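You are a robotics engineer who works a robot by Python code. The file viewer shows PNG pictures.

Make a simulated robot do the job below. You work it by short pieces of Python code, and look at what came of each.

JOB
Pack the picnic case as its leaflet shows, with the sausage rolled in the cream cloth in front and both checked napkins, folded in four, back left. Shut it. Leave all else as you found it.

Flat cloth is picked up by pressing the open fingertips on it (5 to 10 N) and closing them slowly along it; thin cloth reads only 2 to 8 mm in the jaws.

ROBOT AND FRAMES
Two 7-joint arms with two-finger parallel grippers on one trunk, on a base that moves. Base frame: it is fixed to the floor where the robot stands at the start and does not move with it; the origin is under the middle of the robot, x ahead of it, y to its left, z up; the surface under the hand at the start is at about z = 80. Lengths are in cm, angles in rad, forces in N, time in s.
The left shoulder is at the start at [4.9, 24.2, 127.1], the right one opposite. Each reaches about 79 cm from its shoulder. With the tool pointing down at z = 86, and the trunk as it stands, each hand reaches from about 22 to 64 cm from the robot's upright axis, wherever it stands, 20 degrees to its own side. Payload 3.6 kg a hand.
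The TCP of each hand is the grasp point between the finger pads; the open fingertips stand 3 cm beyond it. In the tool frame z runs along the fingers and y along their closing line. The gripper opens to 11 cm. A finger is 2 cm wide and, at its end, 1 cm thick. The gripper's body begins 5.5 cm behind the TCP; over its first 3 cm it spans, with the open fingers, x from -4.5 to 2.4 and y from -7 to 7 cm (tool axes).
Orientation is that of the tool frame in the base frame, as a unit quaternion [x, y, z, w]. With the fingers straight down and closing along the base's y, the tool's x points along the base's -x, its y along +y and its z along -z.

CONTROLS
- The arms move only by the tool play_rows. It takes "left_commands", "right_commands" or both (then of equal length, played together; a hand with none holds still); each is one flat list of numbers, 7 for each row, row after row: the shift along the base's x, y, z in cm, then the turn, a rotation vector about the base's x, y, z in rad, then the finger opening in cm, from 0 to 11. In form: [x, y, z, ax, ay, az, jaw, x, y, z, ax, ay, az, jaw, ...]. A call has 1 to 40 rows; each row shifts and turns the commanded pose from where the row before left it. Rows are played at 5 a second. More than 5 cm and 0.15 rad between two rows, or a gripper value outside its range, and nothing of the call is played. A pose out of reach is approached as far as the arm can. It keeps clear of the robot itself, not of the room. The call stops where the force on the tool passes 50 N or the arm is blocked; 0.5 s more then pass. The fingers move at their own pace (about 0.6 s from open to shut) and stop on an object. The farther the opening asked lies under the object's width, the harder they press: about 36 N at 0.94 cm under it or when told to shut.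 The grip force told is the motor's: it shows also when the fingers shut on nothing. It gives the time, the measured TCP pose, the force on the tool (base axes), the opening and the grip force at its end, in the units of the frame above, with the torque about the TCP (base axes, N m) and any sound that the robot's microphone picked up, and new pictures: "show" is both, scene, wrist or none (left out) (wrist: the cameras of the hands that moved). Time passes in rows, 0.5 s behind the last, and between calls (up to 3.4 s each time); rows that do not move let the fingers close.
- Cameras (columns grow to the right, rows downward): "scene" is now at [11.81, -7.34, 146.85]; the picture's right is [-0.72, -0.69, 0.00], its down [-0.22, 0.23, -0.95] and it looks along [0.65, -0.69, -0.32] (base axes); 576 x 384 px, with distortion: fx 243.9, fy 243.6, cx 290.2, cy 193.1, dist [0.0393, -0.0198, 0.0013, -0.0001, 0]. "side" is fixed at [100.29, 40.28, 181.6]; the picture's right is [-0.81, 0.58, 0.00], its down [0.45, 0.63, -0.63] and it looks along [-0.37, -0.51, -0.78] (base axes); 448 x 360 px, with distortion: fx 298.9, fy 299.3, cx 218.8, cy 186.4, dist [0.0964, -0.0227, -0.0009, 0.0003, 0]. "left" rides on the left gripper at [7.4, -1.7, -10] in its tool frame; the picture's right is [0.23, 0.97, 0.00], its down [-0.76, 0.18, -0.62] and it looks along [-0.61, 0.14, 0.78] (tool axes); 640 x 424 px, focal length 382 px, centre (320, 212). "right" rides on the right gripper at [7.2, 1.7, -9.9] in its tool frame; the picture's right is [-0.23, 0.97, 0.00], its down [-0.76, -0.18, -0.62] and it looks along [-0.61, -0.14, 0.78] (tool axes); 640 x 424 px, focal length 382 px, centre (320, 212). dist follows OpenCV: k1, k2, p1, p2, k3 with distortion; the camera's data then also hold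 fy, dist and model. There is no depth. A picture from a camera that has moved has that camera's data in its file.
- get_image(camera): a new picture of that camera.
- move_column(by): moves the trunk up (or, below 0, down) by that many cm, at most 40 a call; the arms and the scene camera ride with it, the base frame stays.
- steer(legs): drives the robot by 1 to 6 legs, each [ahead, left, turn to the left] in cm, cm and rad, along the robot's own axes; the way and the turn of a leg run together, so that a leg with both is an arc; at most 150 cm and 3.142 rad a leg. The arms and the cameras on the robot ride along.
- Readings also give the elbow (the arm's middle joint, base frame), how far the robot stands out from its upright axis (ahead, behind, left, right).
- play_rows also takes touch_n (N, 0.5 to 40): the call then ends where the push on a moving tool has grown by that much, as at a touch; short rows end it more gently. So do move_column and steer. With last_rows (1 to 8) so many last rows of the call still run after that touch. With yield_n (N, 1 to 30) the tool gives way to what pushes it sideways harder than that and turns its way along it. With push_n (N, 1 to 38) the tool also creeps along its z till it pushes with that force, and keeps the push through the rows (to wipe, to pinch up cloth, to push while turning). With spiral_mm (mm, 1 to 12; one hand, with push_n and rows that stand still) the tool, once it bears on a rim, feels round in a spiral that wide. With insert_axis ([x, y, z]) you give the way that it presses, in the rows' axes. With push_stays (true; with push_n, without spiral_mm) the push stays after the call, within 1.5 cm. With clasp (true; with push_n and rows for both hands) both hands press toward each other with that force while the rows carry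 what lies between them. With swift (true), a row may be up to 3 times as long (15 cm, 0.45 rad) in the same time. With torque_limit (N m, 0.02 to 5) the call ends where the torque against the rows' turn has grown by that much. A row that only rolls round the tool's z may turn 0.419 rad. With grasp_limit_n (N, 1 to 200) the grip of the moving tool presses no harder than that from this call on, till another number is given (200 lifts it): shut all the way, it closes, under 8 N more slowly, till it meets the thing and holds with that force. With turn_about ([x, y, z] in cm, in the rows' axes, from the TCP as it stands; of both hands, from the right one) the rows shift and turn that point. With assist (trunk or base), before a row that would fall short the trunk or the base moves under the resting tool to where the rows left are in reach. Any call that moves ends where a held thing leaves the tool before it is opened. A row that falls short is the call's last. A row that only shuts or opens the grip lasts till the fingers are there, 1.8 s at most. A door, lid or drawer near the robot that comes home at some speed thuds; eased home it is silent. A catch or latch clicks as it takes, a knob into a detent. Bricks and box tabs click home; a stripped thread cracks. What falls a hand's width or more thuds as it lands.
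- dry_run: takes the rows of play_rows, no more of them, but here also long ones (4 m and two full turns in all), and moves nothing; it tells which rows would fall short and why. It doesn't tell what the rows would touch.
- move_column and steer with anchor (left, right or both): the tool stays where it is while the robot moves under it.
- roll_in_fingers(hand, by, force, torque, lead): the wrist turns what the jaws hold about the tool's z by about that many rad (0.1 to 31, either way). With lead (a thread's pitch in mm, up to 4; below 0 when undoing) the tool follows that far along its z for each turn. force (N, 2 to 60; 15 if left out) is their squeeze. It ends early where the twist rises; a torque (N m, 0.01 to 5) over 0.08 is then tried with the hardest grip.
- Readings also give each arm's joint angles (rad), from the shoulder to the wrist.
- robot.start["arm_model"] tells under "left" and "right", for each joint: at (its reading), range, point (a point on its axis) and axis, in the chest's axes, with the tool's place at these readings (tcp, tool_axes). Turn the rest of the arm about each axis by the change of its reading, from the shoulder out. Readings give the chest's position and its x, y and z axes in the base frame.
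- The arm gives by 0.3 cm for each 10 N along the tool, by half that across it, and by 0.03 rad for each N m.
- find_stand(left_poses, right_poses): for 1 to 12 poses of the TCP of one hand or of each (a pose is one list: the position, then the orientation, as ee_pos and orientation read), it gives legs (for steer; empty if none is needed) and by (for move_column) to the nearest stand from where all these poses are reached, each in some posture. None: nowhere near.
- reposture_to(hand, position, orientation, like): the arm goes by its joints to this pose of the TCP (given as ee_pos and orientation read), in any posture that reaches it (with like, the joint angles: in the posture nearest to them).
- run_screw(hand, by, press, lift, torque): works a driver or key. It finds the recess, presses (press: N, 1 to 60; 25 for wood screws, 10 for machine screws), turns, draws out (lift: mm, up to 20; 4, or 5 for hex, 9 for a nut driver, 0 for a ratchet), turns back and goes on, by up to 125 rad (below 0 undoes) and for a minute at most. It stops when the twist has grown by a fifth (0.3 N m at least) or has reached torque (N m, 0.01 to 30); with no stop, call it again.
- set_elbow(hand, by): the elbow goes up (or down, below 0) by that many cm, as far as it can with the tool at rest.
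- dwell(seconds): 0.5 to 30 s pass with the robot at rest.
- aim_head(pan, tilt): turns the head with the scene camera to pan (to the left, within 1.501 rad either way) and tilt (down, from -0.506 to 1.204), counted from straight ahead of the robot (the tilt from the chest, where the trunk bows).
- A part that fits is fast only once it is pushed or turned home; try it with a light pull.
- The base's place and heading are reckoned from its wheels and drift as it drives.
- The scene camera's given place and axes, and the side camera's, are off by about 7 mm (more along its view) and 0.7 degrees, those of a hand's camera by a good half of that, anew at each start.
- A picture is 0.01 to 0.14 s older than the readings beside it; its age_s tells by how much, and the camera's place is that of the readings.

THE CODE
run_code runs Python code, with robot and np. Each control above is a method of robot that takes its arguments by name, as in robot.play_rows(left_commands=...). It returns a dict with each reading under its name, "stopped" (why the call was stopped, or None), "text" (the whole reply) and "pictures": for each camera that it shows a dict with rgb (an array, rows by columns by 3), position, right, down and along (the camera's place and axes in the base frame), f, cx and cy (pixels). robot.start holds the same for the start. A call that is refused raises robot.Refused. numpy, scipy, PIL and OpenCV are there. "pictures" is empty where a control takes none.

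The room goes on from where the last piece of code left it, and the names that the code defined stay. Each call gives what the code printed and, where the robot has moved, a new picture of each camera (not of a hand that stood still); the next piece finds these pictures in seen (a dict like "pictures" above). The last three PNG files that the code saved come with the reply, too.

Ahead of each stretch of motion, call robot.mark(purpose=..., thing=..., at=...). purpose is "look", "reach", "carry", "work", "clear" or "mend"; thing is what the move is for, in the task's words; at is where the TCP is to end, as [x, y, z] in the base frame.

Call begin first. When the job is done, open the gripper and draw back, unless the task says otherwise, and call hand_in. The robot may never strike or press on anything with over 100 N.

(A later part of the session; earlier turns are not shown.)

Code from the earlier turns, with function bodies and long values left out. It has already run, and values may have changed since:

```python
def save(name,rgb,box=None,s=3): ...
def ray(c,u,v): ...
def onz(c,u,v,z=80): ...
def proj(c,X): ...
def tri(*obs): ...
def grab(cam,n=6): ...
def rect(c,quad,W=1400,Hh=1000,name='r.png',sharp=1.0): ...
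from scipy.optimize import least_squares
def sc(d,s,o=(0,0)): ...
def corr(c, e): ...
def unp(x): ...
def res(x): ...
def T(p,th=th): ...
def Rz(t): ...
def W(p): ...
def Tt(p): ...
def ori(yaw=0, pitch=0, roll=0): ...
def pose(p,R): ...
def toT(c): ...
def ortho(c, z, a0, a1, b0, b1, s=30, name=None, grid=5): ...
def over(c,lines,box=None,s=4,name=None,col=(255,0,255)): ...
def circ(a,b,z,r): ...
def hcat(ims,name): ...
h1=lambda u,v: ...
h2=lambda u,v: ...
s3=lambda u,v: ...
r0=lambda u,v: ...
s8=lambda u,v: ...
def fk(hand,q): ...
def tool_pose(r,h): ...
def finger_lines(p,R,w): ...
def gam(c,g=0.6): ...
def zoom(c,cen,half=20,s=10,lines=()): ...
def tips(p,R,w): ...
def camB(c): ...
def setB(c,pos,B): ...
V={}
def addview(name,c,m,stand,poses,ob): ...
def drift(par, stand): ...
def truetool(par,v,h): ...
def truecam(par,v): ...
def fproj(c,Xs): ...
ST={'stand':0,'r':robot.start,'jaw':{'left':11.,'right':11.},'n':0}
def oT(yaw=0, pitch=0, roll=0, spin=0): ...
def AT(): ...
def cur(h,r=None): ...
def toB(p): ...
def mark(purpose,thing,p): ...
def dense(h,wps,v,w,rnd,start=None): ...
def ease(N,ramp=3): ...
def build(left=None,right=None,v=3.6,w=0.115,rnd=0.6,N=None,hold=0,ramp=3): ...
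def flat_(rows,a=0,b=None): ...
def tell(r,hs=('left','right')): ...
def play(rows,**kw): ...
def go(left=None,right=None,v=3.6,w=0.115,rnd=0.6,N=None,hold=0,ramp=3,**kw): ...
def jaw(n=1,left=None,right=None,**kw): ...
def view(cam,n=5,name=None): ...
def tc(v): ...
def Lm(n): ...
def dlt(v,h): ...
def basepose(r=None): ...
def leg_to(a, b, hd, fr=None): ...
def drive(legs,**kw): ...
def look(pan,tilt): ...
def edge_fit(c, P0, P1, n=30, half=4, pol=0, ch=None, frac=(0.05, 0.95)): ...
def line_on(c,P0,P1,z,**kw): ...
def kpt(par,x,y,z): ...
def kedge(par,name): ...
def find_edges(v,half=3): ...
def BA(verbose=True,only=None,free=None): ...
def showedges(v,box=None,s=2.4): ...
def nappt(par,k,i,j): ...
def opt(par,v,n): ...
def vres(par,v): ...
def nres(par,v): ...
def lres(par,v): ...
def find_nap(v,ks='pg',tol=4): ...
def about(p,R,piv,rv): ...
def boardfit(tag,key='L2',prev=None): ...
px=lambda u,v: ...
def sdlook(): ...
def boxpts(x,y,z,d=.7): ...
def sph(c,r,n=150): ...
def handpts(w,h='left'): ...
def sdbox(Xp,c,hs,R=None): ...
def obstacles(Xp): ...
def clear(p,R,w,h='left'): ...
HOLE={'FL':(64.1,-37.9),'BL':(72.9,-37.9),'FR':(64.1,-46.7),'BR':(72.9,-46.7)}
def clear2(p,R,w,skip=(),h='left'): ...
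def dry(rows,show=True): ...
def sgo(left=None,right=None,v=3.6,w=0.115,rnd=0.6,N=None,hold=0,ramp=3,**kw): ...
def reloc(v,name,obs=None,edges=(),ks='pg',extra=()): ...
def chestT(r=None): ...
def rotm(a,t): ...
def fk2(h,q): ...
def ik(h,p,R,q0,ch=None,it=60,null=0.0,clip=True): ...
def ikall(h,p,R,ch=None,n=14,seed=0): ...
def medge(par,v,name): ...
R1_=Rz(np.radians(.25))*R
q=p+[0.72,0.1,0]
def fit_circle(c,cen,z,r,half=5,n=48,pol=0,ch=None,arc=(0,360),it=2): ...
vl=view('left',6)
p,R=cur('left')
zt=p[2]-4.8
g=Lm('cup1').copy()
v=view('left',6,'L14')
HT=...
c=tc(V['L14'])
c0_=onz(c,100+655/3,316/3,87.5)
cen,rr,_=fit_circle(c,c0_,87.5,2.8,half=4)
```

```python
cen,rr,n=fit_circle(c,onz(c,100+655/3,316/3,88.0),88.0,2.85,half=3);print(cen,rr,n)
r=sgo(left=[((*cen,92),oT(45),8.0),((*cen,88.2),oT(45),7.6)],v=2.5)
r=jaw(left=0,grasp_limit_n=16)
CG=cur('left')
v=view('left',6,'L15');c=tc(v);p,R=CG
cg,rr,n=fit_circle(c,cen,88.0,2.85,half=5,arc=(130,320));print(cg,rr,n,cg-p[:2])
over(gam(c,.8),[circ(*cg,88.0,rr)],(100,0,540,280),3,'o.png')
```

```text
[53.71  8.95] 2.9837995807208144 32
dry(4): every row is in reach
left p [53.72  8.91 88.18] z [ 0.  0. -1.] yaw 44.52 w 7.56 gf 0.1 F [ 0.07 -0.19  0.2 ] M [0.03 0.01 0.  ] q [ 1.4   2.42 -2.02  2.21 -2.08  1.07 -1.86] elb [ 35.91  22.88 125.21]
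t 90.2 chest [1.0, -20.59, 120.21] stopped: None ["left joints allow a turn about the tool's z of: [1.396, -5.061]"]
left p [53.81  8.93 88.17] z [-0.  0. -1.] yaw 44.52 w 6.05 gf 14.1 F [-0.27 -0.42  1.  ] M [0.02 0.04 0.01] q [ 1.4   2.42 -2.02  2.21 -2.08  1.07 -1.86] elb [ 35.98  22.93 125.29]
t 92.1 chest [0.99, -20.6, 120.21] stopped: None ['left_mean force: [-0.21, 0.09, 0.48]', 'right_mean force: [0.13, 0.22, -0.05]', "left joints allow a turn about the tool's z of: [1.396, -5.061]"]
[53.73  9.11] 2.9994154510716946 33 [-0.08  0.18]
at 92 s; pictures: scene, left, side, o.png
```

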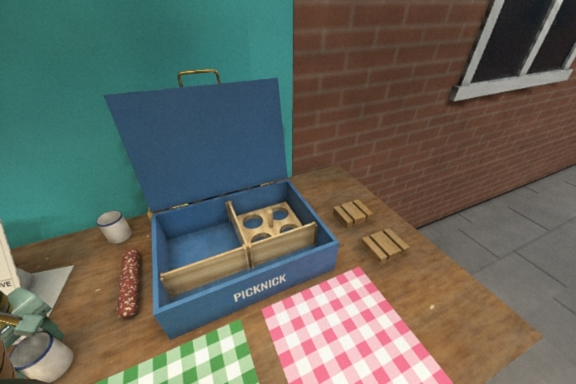

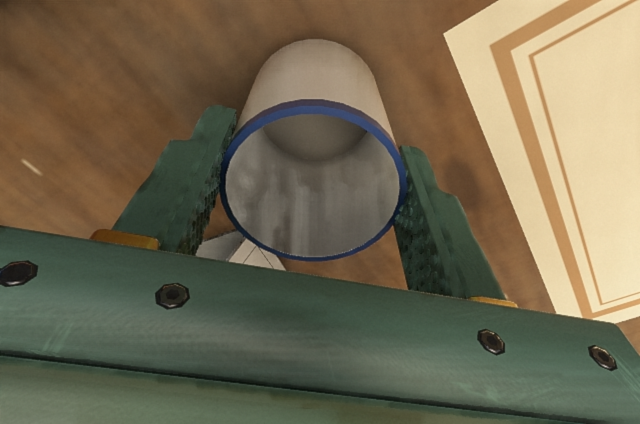

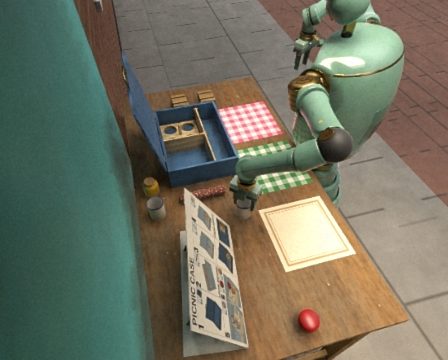

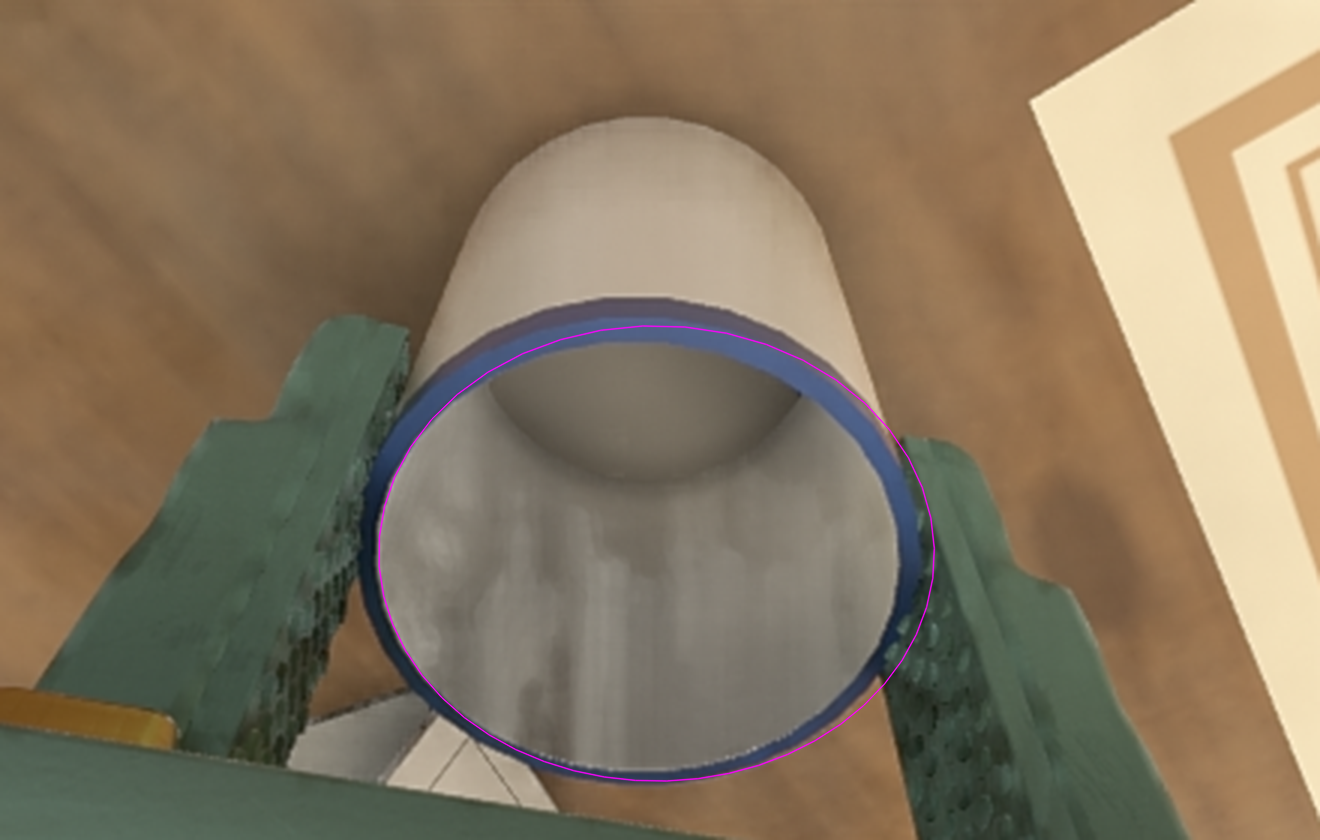

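```python
def circ3(c,pix,r,z0,cen0):
    f=lambda x:np.array([np.linalg.norm(onz(c,u,v,x[2])[:2]-x[:2])-r for u,v in pix])
    s=least_squares(f,np.r_[cen0[:2],z0]);return s.x,np.abs(s.fun).max()
c=tc(V['L15']);p,R=CG
x,e=circ3(c,[(100+u/3,v/3) for u,v in((359,555),(921,565),(640,317),(640,783))],3.05,88,p);print(x,e,x-p)
off=R.inv().apply(x-p);print('in tool',off)
h=HT['BL'];R2=oT(38);o2=R2.apply(off);t=np.array([h[0]-o2[0],h[1]-o2[1],91.2]);print(t)
mark("carry","cup",(t[0],t[1],88.6))
r=sgo(left=[(p+[0,0,9],None,0),((56,3,101),None,0),((68,-30,102),oT(39),0),((t[0],t[1],101.5),R2,0),((t[0],t[1],96),R2,0),(t,R2,0)],rnd=.7,hold=2)
v=view('left',6,'L16');c=tc(v);p,R=cur('left')
over(gam(c,.7),[circ(*h,82.65,3.2),circ(*(p+R.apply(off))[:2],p[2]-7.8,3.03)],(200,0,440,160),6,'o.png')
```

```text
[53.88  9.01 87.98] 0.015109630163283594 [ 0.06  0.08 -0.19]
in tool [-0.1   0.01  0.19]
[ 73.41 -37.9   91.2 ]
dry(24): every row is in reach
left p [ 73.38 -37.89  91.13] z [ 0. -0. -1.] yaw 38.23 w 6.05 gf 14.8 F [ 0.16 -0.15 -0.5 ] M [0.03 0.03 0.  ] q [ 1.29  0.84 -1.13  1.04 -2.46  1.86 -1.94] elb [ 58.54 -13.   111.9 ]
t 97.0 chest [0.98, -20.63, 120.23] stopped: None ['left_mean force: [0.19, -0.26, -0.88]', 'right_mean force: [0.17, 0.23, -0.05]', "left joints allow a turn about the tool's z of: [1.047, -5.061]"]
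at 97 s; pictures: scene, left, side, o.png
```

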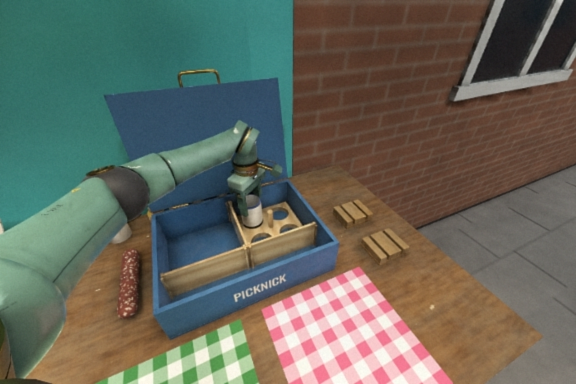

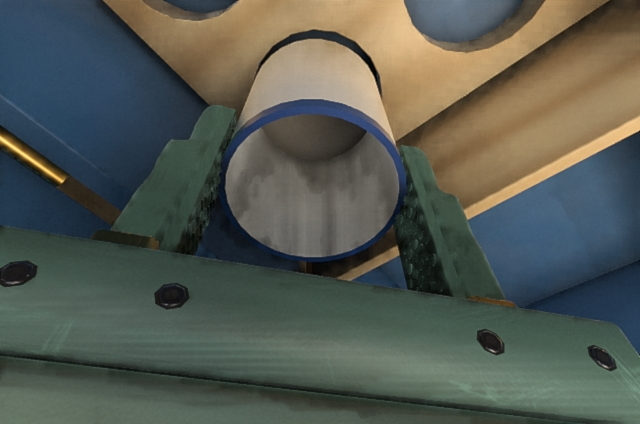

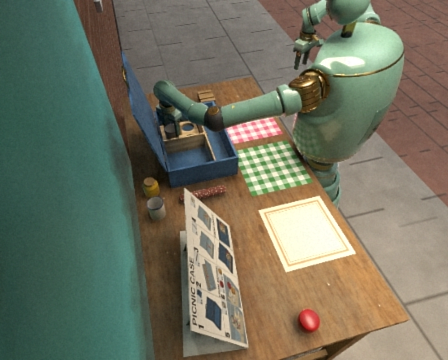

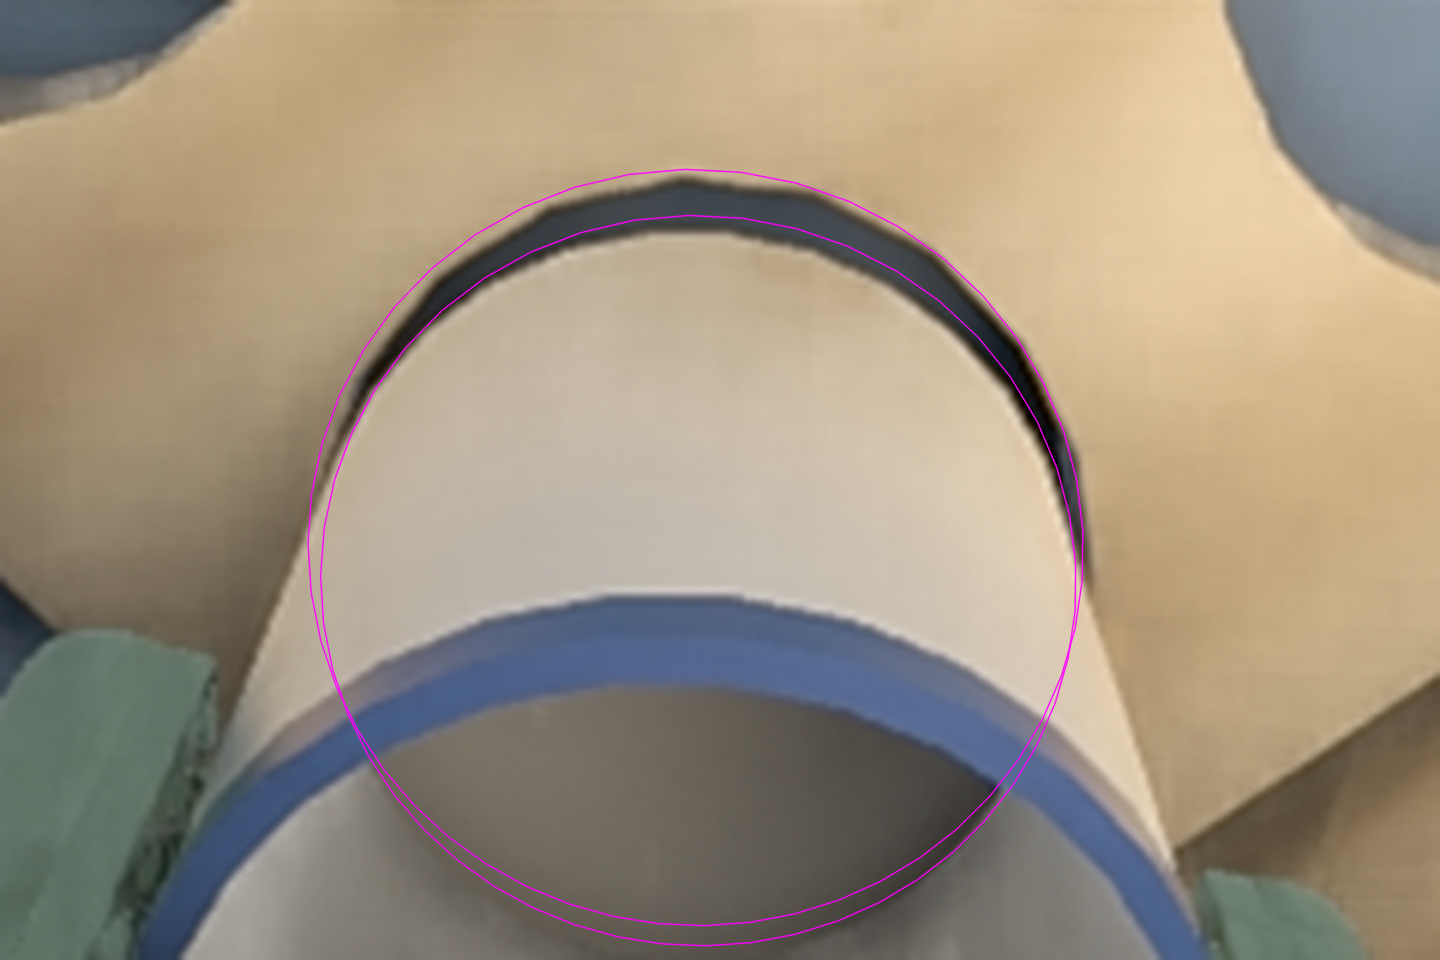

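```python
def arcfit(c,pix,r,z,cen0):
    pts=np.array([onz(c,u,v,z)[:2] for u,v in pix]);s=least_squares(lambda x:np.linalg.norm(pts-x,axis=1)-r,np.array(cen0[:2]));return s.x,np.round(s.fun,2)
px=lambda L:[(200+u/6,v/6) for u,v in L]
hc,e1=arcfit(c,px([(362,380),(435,282),(547,210),(684,175),(820,194),(938,258),(1025,347),(1081,460),(1094,580)]),3.22,82.65,h)
cc,e2=arcfit(c,px([(375,392),(480,290),(580,244),(690,231),(810,250),(930,313),(1010,392),(1055,470)]),3.0,p[2]-7.75,h)
print(hc,e1,cc,e2,p+R.apply(off))
sh=hc-(cc+(p+R.apply(off))[:2])/2;print(sh)
q=p+[*sh,0]
r=go(left=[(q+[0,0,-.1],R,0),(q+[0,0,-3.0],R,0)],v=.3,rnd=0,ramp=1,touch_n=4)
```

```text
[ 73.47 -37.72] [-0.02  0.   -0.    0.02  0.01 -0.02 -0.02  0.    0.01] [ 73.49 -37.8 ] [ 0.03  0.01  0.   -0.02 -0.03 -0.02  0.01  0.05] [ 73.45 -37.82  90.94]
[0.   0.09]
left p [ 73.37 -37.85  88.87] z [ 0. -0. -1.] yaw 38.23 w 6.05 gf 14.0 F [ 0.26 -0.12 -0.9 ] M [0.02 0.04 0.  ] q [ 1.25  0.82 -1.12  1.01 -2.45  1.8  -1.92] elb [ 58.23 -13.33 110.9 ]
t 99.6 chest [0.97, -20.62, 120.22] stopped: stopped in row 11 (left hand): the force on the tool changed by as much as was asked; the commanded pose now lies on the row's line, as far along as the tool got ["left joints allow a turn about the tool's z of: [1.047, -5.061]", "stopped in row 11 (left hand): the force on the tool changed by as much as was asked; the commanded pose now lies on the row's line, as far along as the tool got"]
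at 100 s; pictures: scene, left, side
```

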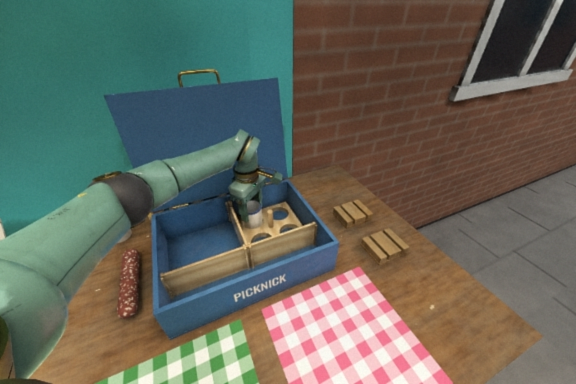

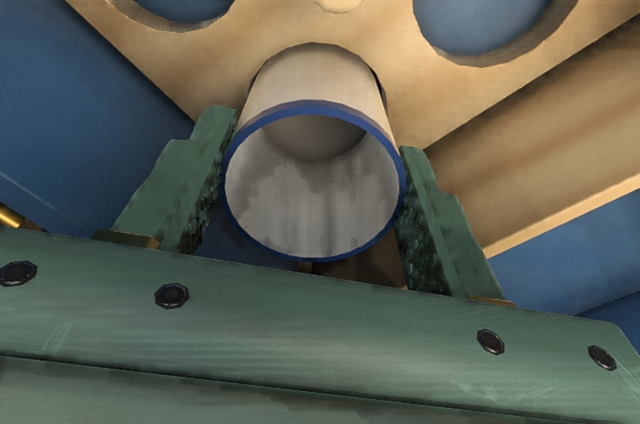

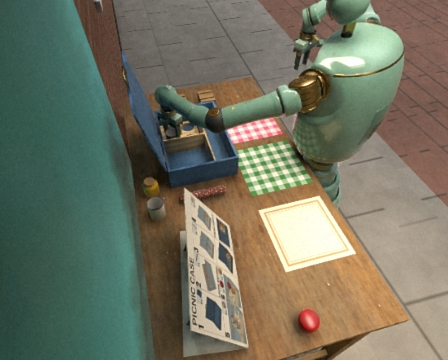

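```python
p,R=cur('left')
mark("clear","cup",p+[0,0,8])
r=jaw(left=6.7)
Rc2=oT(35,8);zc=Rc2.apply([0,0,1]);g=Lm('cup2')+[0.45,0.1,0.4]
print(clear(g-[.45,.1,0],Rc2,7.8),[ (y,clear2(np.array([*HOLE['FL'],88.9]),oT(y,8),6.7,('FL','FR','BR'))) for y in(20,35,45,60,90,135)])
mark("reach","far cup",g)
rows=build(left=[(p+[0,0,6.5],R,6.7),((69,-30,99),None,7),((69,-10,100),oT(35,4),8),((78,-1,98),Rc2,8.2),(g-zc*6.5,Rc2,8.2)],rnd=.9)
print(min(clear(a,b,8.2)[0] for a,b in zip(ST['path']['left'][0][2:],ST['path']['left'][1][2:])))
assert dry(rows)
r=play(rows)
v=view('left',6,'L17');c=tc(v)
over(gam(c,.7),[circ(g[0],g[1],87.8,3.05),circ(g[0],g[1],80.2,3.0)],(0,0,640,280),2.4,'o.png')
```

```text
left p [ 73.4  -37.78  88.84] z [ 0. -0. -1.] yaw 38.23 w 6.77 gf 0.0 F [ 0.07 -0.19  0.1 ] M [0.05 0.02 0.  ] q [ 1.25  0.82 -1.12  1.01 -2.45  1.8  -1.92] elb [ 58.21 -13.24 110.9 ]
t 100.3 chest [0.98, -20.64, 120.23] stopped: None ['left_mean force: [0.05, -0.19, -0.15]', 'right_mean force: [-0.07, 0.14, -0.12]', "left joints allow a turn about the tool's z of: [1.047, -5.061]"]
(1.9, 'cam', 'lid') [(20, (0.2, 'fin', 'div')), (35, (0.4, 'fin', 'post')), (45, (0.5, 'fin', 'post')), (60, (0.3, 'fin', 'div')), (90, (0.2, 'fin', 'div')), (135, (0.9, 'fin', 'div'))]
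0.3
dry(19): every row is in reach
left p [86.35 -0.79 94.44] z [ 0.11  0.08 -0.99] yaw 34.91 w 8.06 gf 0.0 F [ 0.2  -0.25  0.2 ] M [0.04 0.04 0.  ] q [ 1.07  1.51 -1.13  0.95 -2.07  1.58 -2.57] elb [ 57.01   6.38 118.2 ]
t 104.5 chest [0.99, -20.61, 120.23] stopped: None ["left joints allow a turn about the tool's z of: [0.349, -5.585]"]
at 104 s; pictures: scene, left, side, o.png
```

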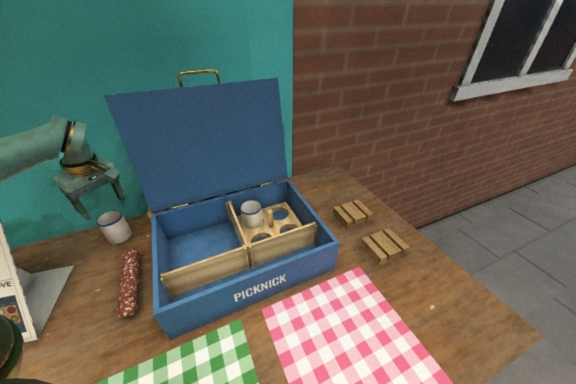

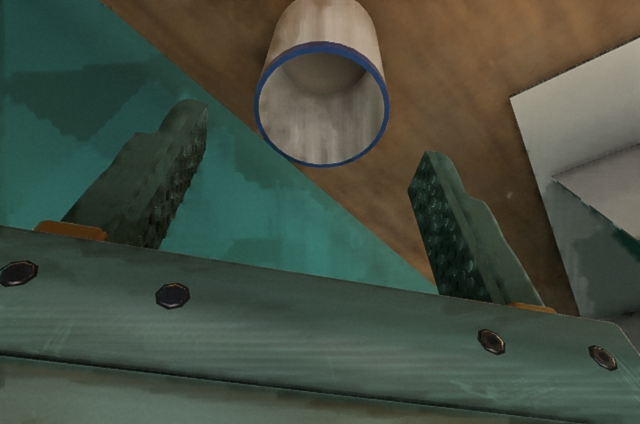

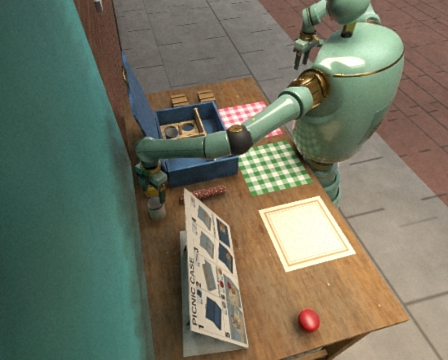

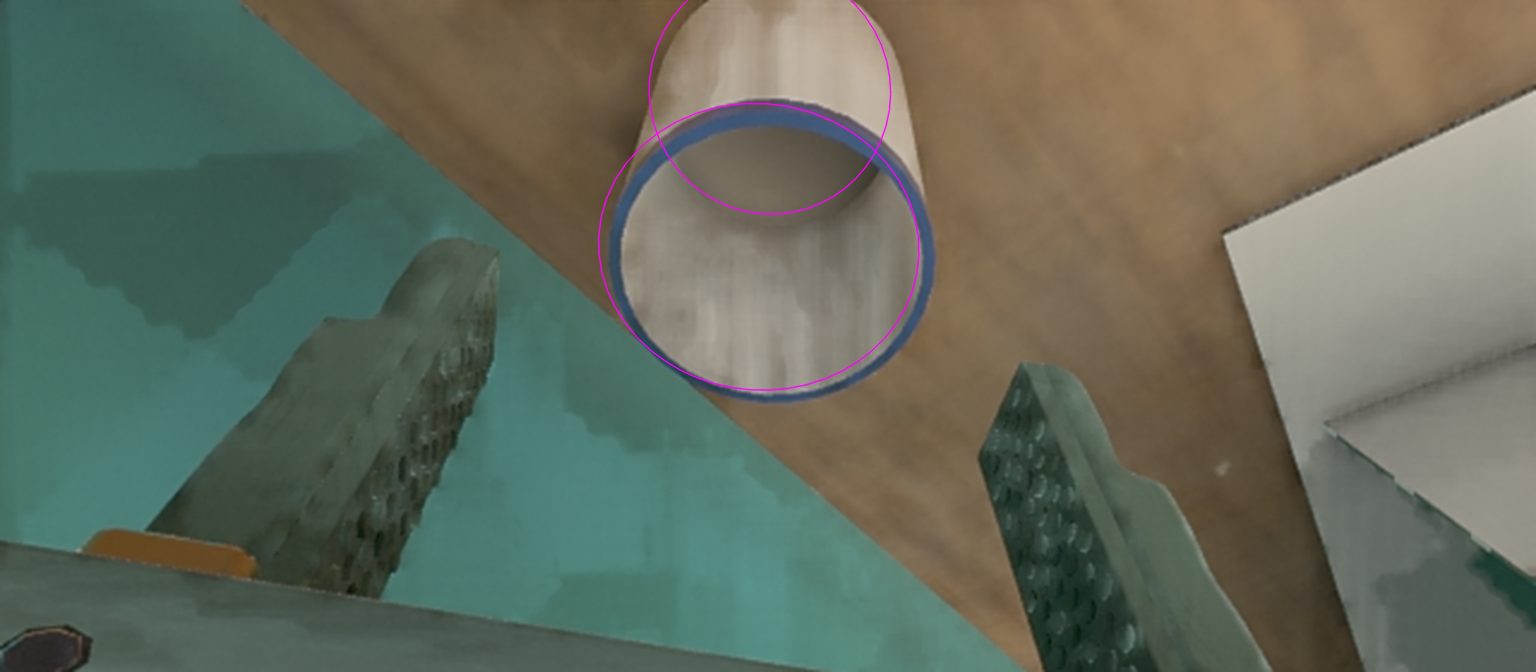

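```python
c=tc(V['L17'])
x,e=circ3(c,[(u/2.4,v/2.4) for u,v in((609,258),(935,255),(770,109),(772,403))],3.05,87.8,g);print(x,e)
print('wall',onz(c,242/2.4,4/2.4,x[2]-7.65),onz(c,1030/2.4,668/2.4,x[2]-7.65))
t=x+[0,0,-1.2]-zc*1.55;print(t)
r=sgo(left=[(t-zc*3,Rc2,8.0),(t,Rc2,7.6)],v=2.3)
r=jaw(left=0)
CG=cur('left');p,R=CG
v=view('left',6,'L18');c=tc(v)
over(gam(c,.8),[circ(*x,3.05)],(200,20,440,280),5,'o.png')
```

```text
[86.81 -0.17 88.31] 0.026196763240377674
wall [ 94.56 -10.14  80.66] [94.54 24.61 80.66]
[86.64 -0.3  88.65]
dry(4): every row is in reach
left p [86.6  -0.35 88.68] z [ 0.12  0.07 -0.99] yaw 35.35 w 7.74 gf 0.1 F [ 0.13 -0.06  0.5 ] M [0.01 0.03 0.01] q [ 0.96  1.43 -1.16  0.84 -1.93  1.39 -2.53] elb [ 57.48   4.83 116.  ]
t 105.6 chest [0.98, -20.61, 120.23] stopped: None ["left joints allow a turn about the tool's z of: [0.349, -5.411]"]
left p [86.58 -0.34 88.74] z [ 0.11  0.08 -0.99] yaw 35.25 w 6.16 gf 12.9 F [-0.09 -0.03  1.6 ] M [0.05 0.13 0.01] q [ 0.96  1.43 -1.16  0.84 -1.94  1.4  -2.54] elb [ 57.48   4.83 116.  ]
t 107.0 chest [0.97, -20.61, 120.23] stopped: None ['left_mean force: [0.1, -0.11, 0.58]', 'right_mean force: [-0.05, 0.06, -0.07]', "left joints allow a turn about the tool's z of: [0.349, -5.411]"]
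at 107 s; pictures: scene, left, side, o.png
```

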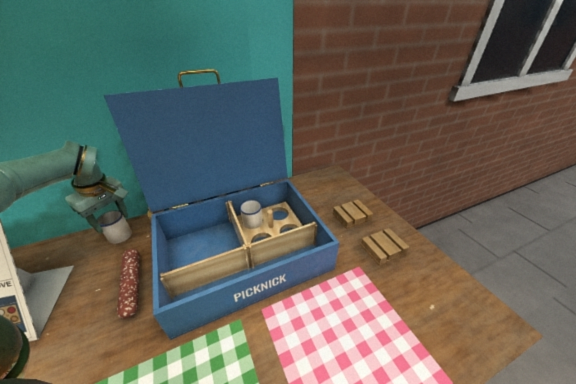

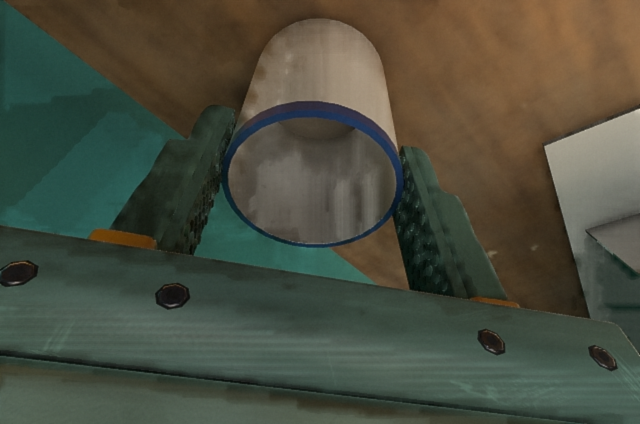

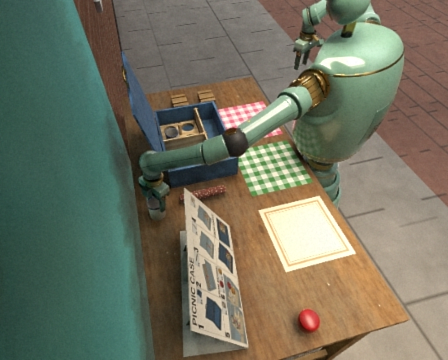

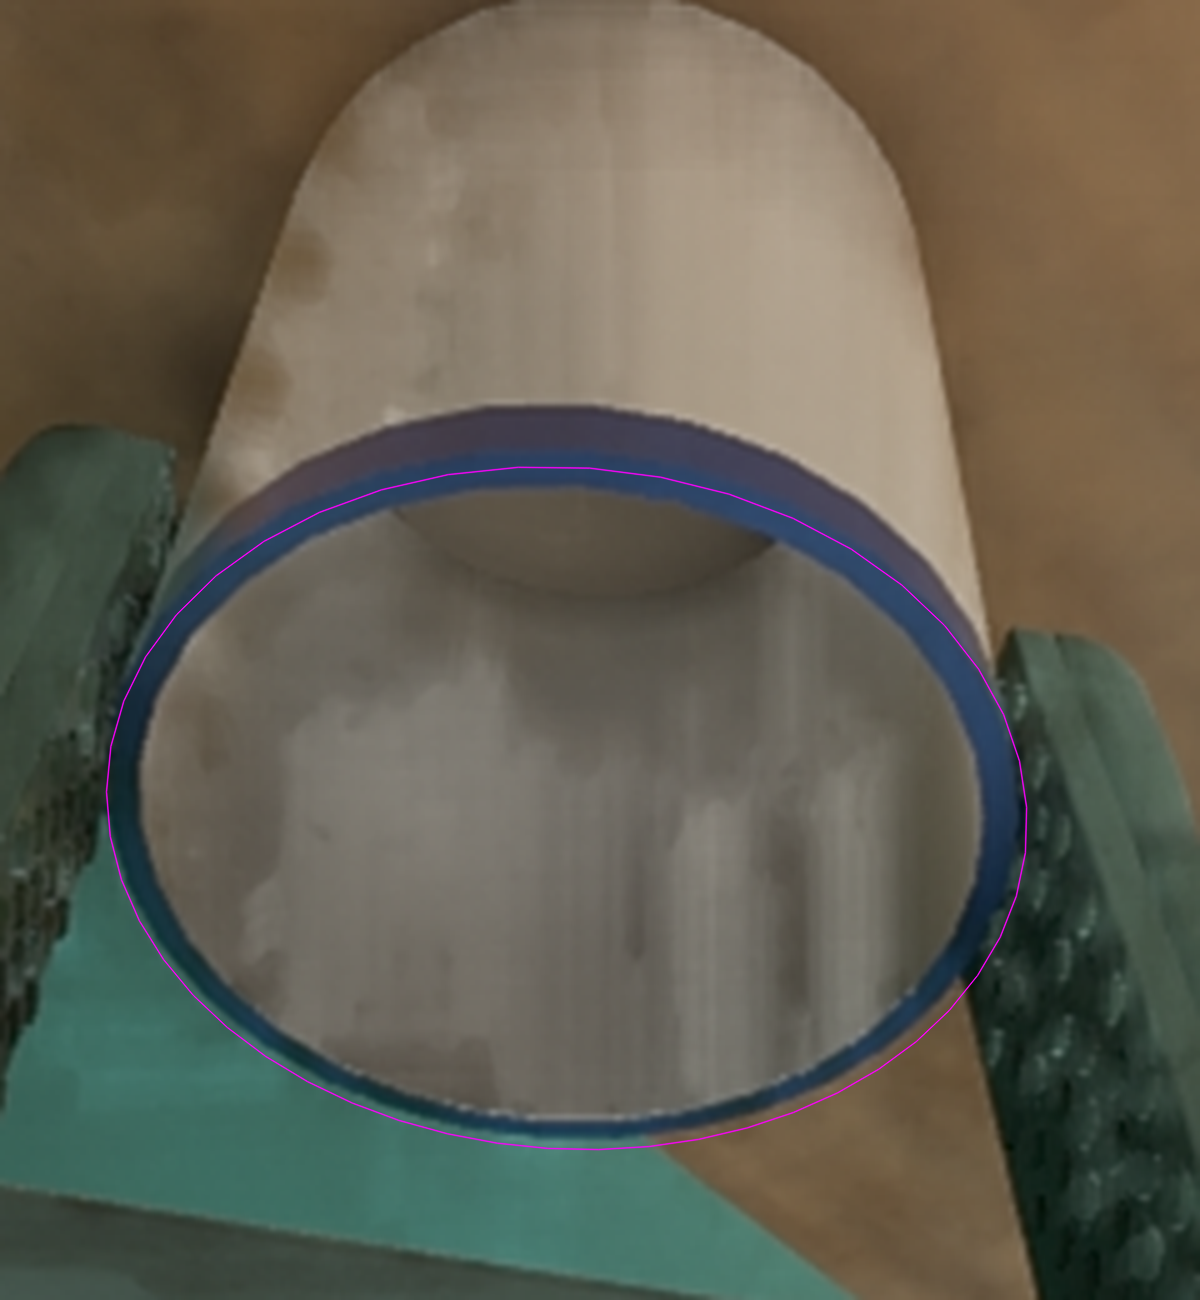

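```python
c=tc(V['L18']);p,R=CG
x,e=circ3(c,[(200+u/5,20+v/5) for u,v in((108,790),(1017,810),(555,451),(585,1138))],3.05,88.2,p);print(x,e)
offb=R.inv().apply(x-[0,0,7.65]-p)
R2=Rz(np.radians(7))*R;h=HT['FL']+[0,.08];t=np.array([*h,83.35])-R2.apply(offb);print(t)
def pathclear(f=clear,h='left',**k):
    P_,Q_,J_=ST['path'][h];return min((f(a,b,max(j,k.get('w',0)),*k.get('a',())) for a,b,j in zip(P_,Q_,J_)),key=lambda x:x[0])
mark("carry","far cup",t-[0,0,2.5])
rows=build(left=[(p+[-1,0,6],None,0),((72,-1.5,101),None,0),((64.5,-14,102.3),None,0),((t[0],t[1]+3,102.3),R2,0),((t[0],t[1],97),R2,0),(t,R2,0)],rnd=.7,hold=2)
print(pathclear(w=6.1));assert dry(rows);r=play(rows)
v=view('left',6,'L19');c=tc(v);p,R=cur('left');cb=p+R.apply(offb)
over(gam(c,.7),[circ(*h,82.65,3.2),circ(*cb,3.0)],(200,0,440,160),6,'o.png')
```

```text
[86.84 -0.2  88.19] 0.01954045430759832
[ 64.55 -37.99  91.55]
(1.4, 'fin', 'div')
dry(23): every row is in reach
left p [ 64.54 -37.95  91.46] z [ 0.11  0.09 -0.99] yaw 41.88 w 6.16 gf 14.1 F [ 0.26 -0.12 -0.9 ] M [0.03 0.05 0.01] q [ 1.31  0.91 -1.29  1.5  -2.56  1.96 -1.5 ] elb [ 58.98 -11.02 112.61]
t 111.7 chest [0.98, -20.62, 120.27] stopped: None ['left_mean force: [0.02, -0.24, -1.08]', 'right_mean force: [-0.09, -0.03, -0.02]', "left joints allow a turn about the tool's z of: [1.571, -4.712]"]
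at 112 s; pictures: scene, left, side, o.png
```

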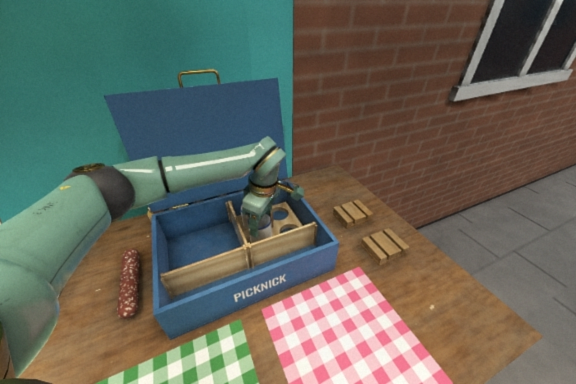

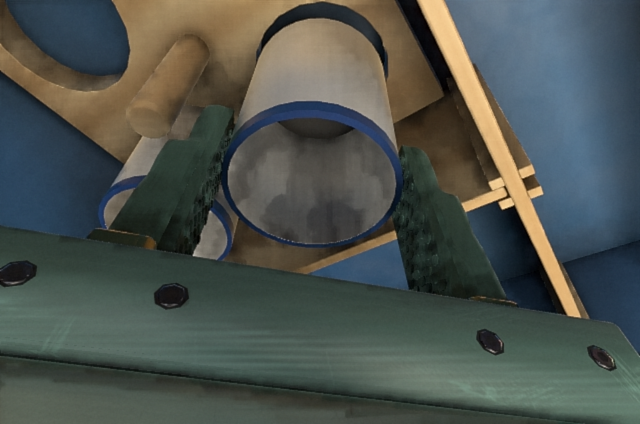

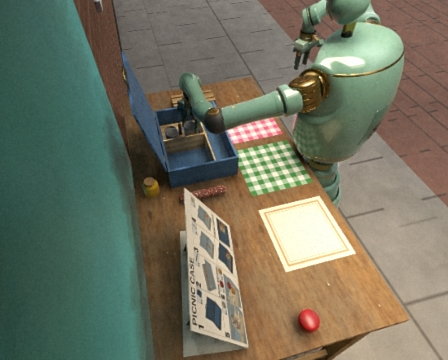

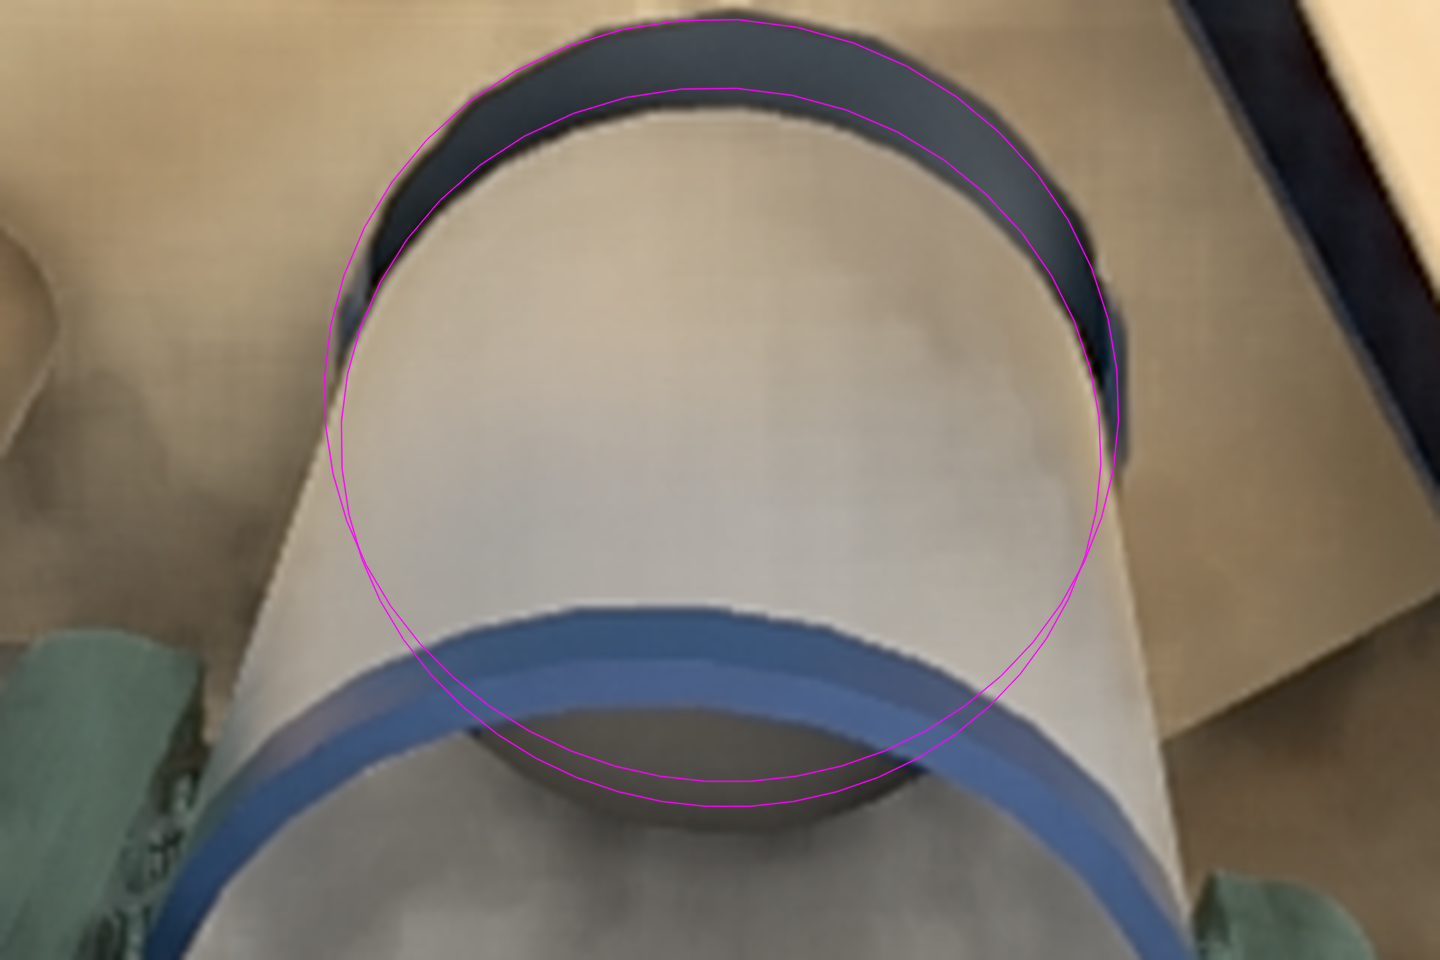

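```python
hc,e1=arcfit(c,px([(342,305),(385,208),(465,108),(590,35),(735,11),(880,36),(995,106),(1085,215),(1126,330),(1127,460)]),3.22,82.65,h)
cc,e2=arcfit(c,px([(372,305),(470,190),(590,126),(715,106),(850,130),(965,194),(1055,290),(1100,400)]),3.0,cb[2]+.05,h)
print(hc,e1,cc,e2,cb)
sh=hc-(cc+cb[:2])/2;print(sh)
q=p+[*sh,0]
r=go(left=[(q+[0,0,-.1],R,0),(q+[0,0,-3.1],R,0)],v=.3,rnd=0,ramp=1,touch_n=4)
```

```text
[ 64.69 -37.79] [ 0.01 -0.02 -0.01 -0.   -0.    0.02  0.01  0.   -0.01 -0.02] [ 64.85 -37.68] [ 0.04  0.   -0.01 -0.01 -0.02 -0.02  0.02  0.04] [ 64.8  -37.77  83.26]
[-0.13 -0.07]
left p [ 64.44 -38.1   89.28] z [ 0.11  0.09 -0.99] yaw 41.88 w 6.16 gf 13.0 F [ 0.29 -0.21 -0.9 ] M [0.04 0.05 0.01] q [ 1.27  0.89 -1.29  1.48 -2.56  1.91 -1.48] elb [ 58.66 -11.37 111.5 ]
t 114.3 chest [0.96, -20.6, 120.26] stopped: stopped in row 10 (left hand): the force on the tool changed by as much as was asked; the commanded pose now lies on the row's line, as far along as the tool got ["left joints allow a turn about the tool's z of: [1.745, -4.538]", "stopped in row 10 (left hand): the force on the tool changed by as much as was asked; the commanded pose now lies on the row's line, as far along as the tool got"]
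at 114 s; pictures: scene, left, side
```

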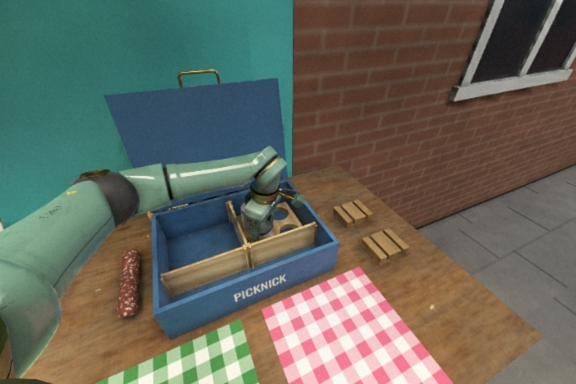

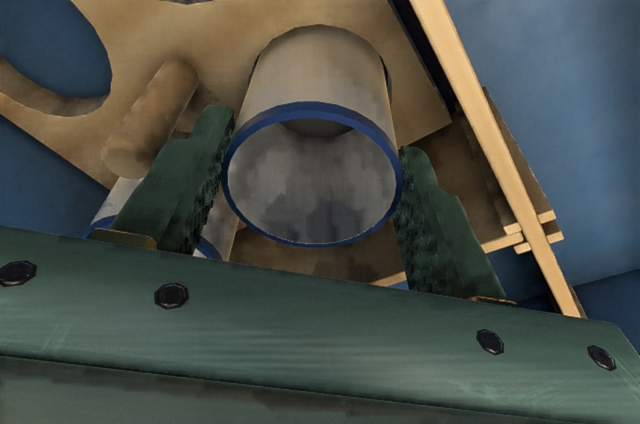

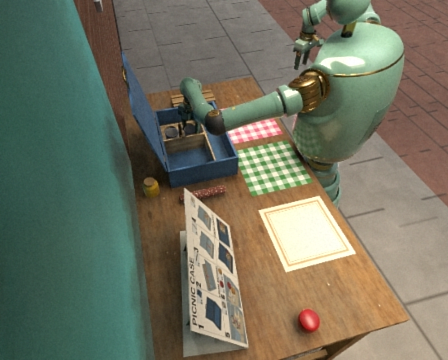

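```python
JAR=np.array([87.35,-12.03])
for pit in(50,55,60,65,70):
    s=''
    for yw in(-50,-55,-60,-65,-70,-75):
        R=oT(yw,pit,0,180);z=R.apply([0,0,1]);p=np.array([*JAR,83.8])-1.6*z;cl=clear(p,R,7.4);wv=p-19*z
        s+='%4d: %4.1f %s/%s d%.1f |'%(yw,cl[0],cl[1][:3],cl[2][:3],np.linalg.norm(wv-[28.4,-7.15,119.7]))
    print(pit,s)
vh=view('scene',8,'H20');c=tc(vh)
print('leaflet foot',onz(c,74,267,80))
hcat([over(gam(tc(V['H3']),.8),[],(40,160,200,320),6)],'o.png')
```

```text
50  -50: -0.1 bod/lid d54.3 | -55:  0.1 bod/lid d55.4 | -60:  0.5 bod/lid d56.5 | -65:  1.0 bod/lid d57.8 | -70:  1.6 bod/lid d59.0 | -75:  2.0 fin/wal d60.3 |
55  -50:  0.2 bod/cas d54.4 | -55:  0.6 bod/cas d55.6 | -60:  1.0 bod/cas d56.8 | -65:  1.6 bod/cas d58.1 | -70:  2.0 fin/wal d59.4 | -75:  2.0 fin/wal d60.7 |
60  -50:  0.2 bod/cas d54.7 | -55:  0.6 bod/cas d55.9 | -60:  1.2 bod/cas d57.2 | -65:  1.9 bod/cas d58.5 | -70:  2.0 fin/wal d59.9 | -75:  2.0 fin/wal d61.3 |
65  -50:  0.2 bod/cas d55.1 | -55:  0.8 bod/cas d56.3 | -60:  1.5 bod/cas d57.7 | -65:  2.1 fin/wal d59.1 | -70:  2.1 fin/wal d60.5 | -75:  2.1 fin/wal d62.0 |
70  -50:  0.4 bod/cas d55.6 | -55:  1.2 bod/cas d56.9 | -60:  1.8 fin/cas d58.3 | -65:  2.0 bod/tab d59.8 | -70:  2.0 bod/tab d61.2 | -75:  2.0 bod/tab d62.7 |
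leaflet foot [79.59 10.05 80.  ]
at 114 s; pictures: o.png
```

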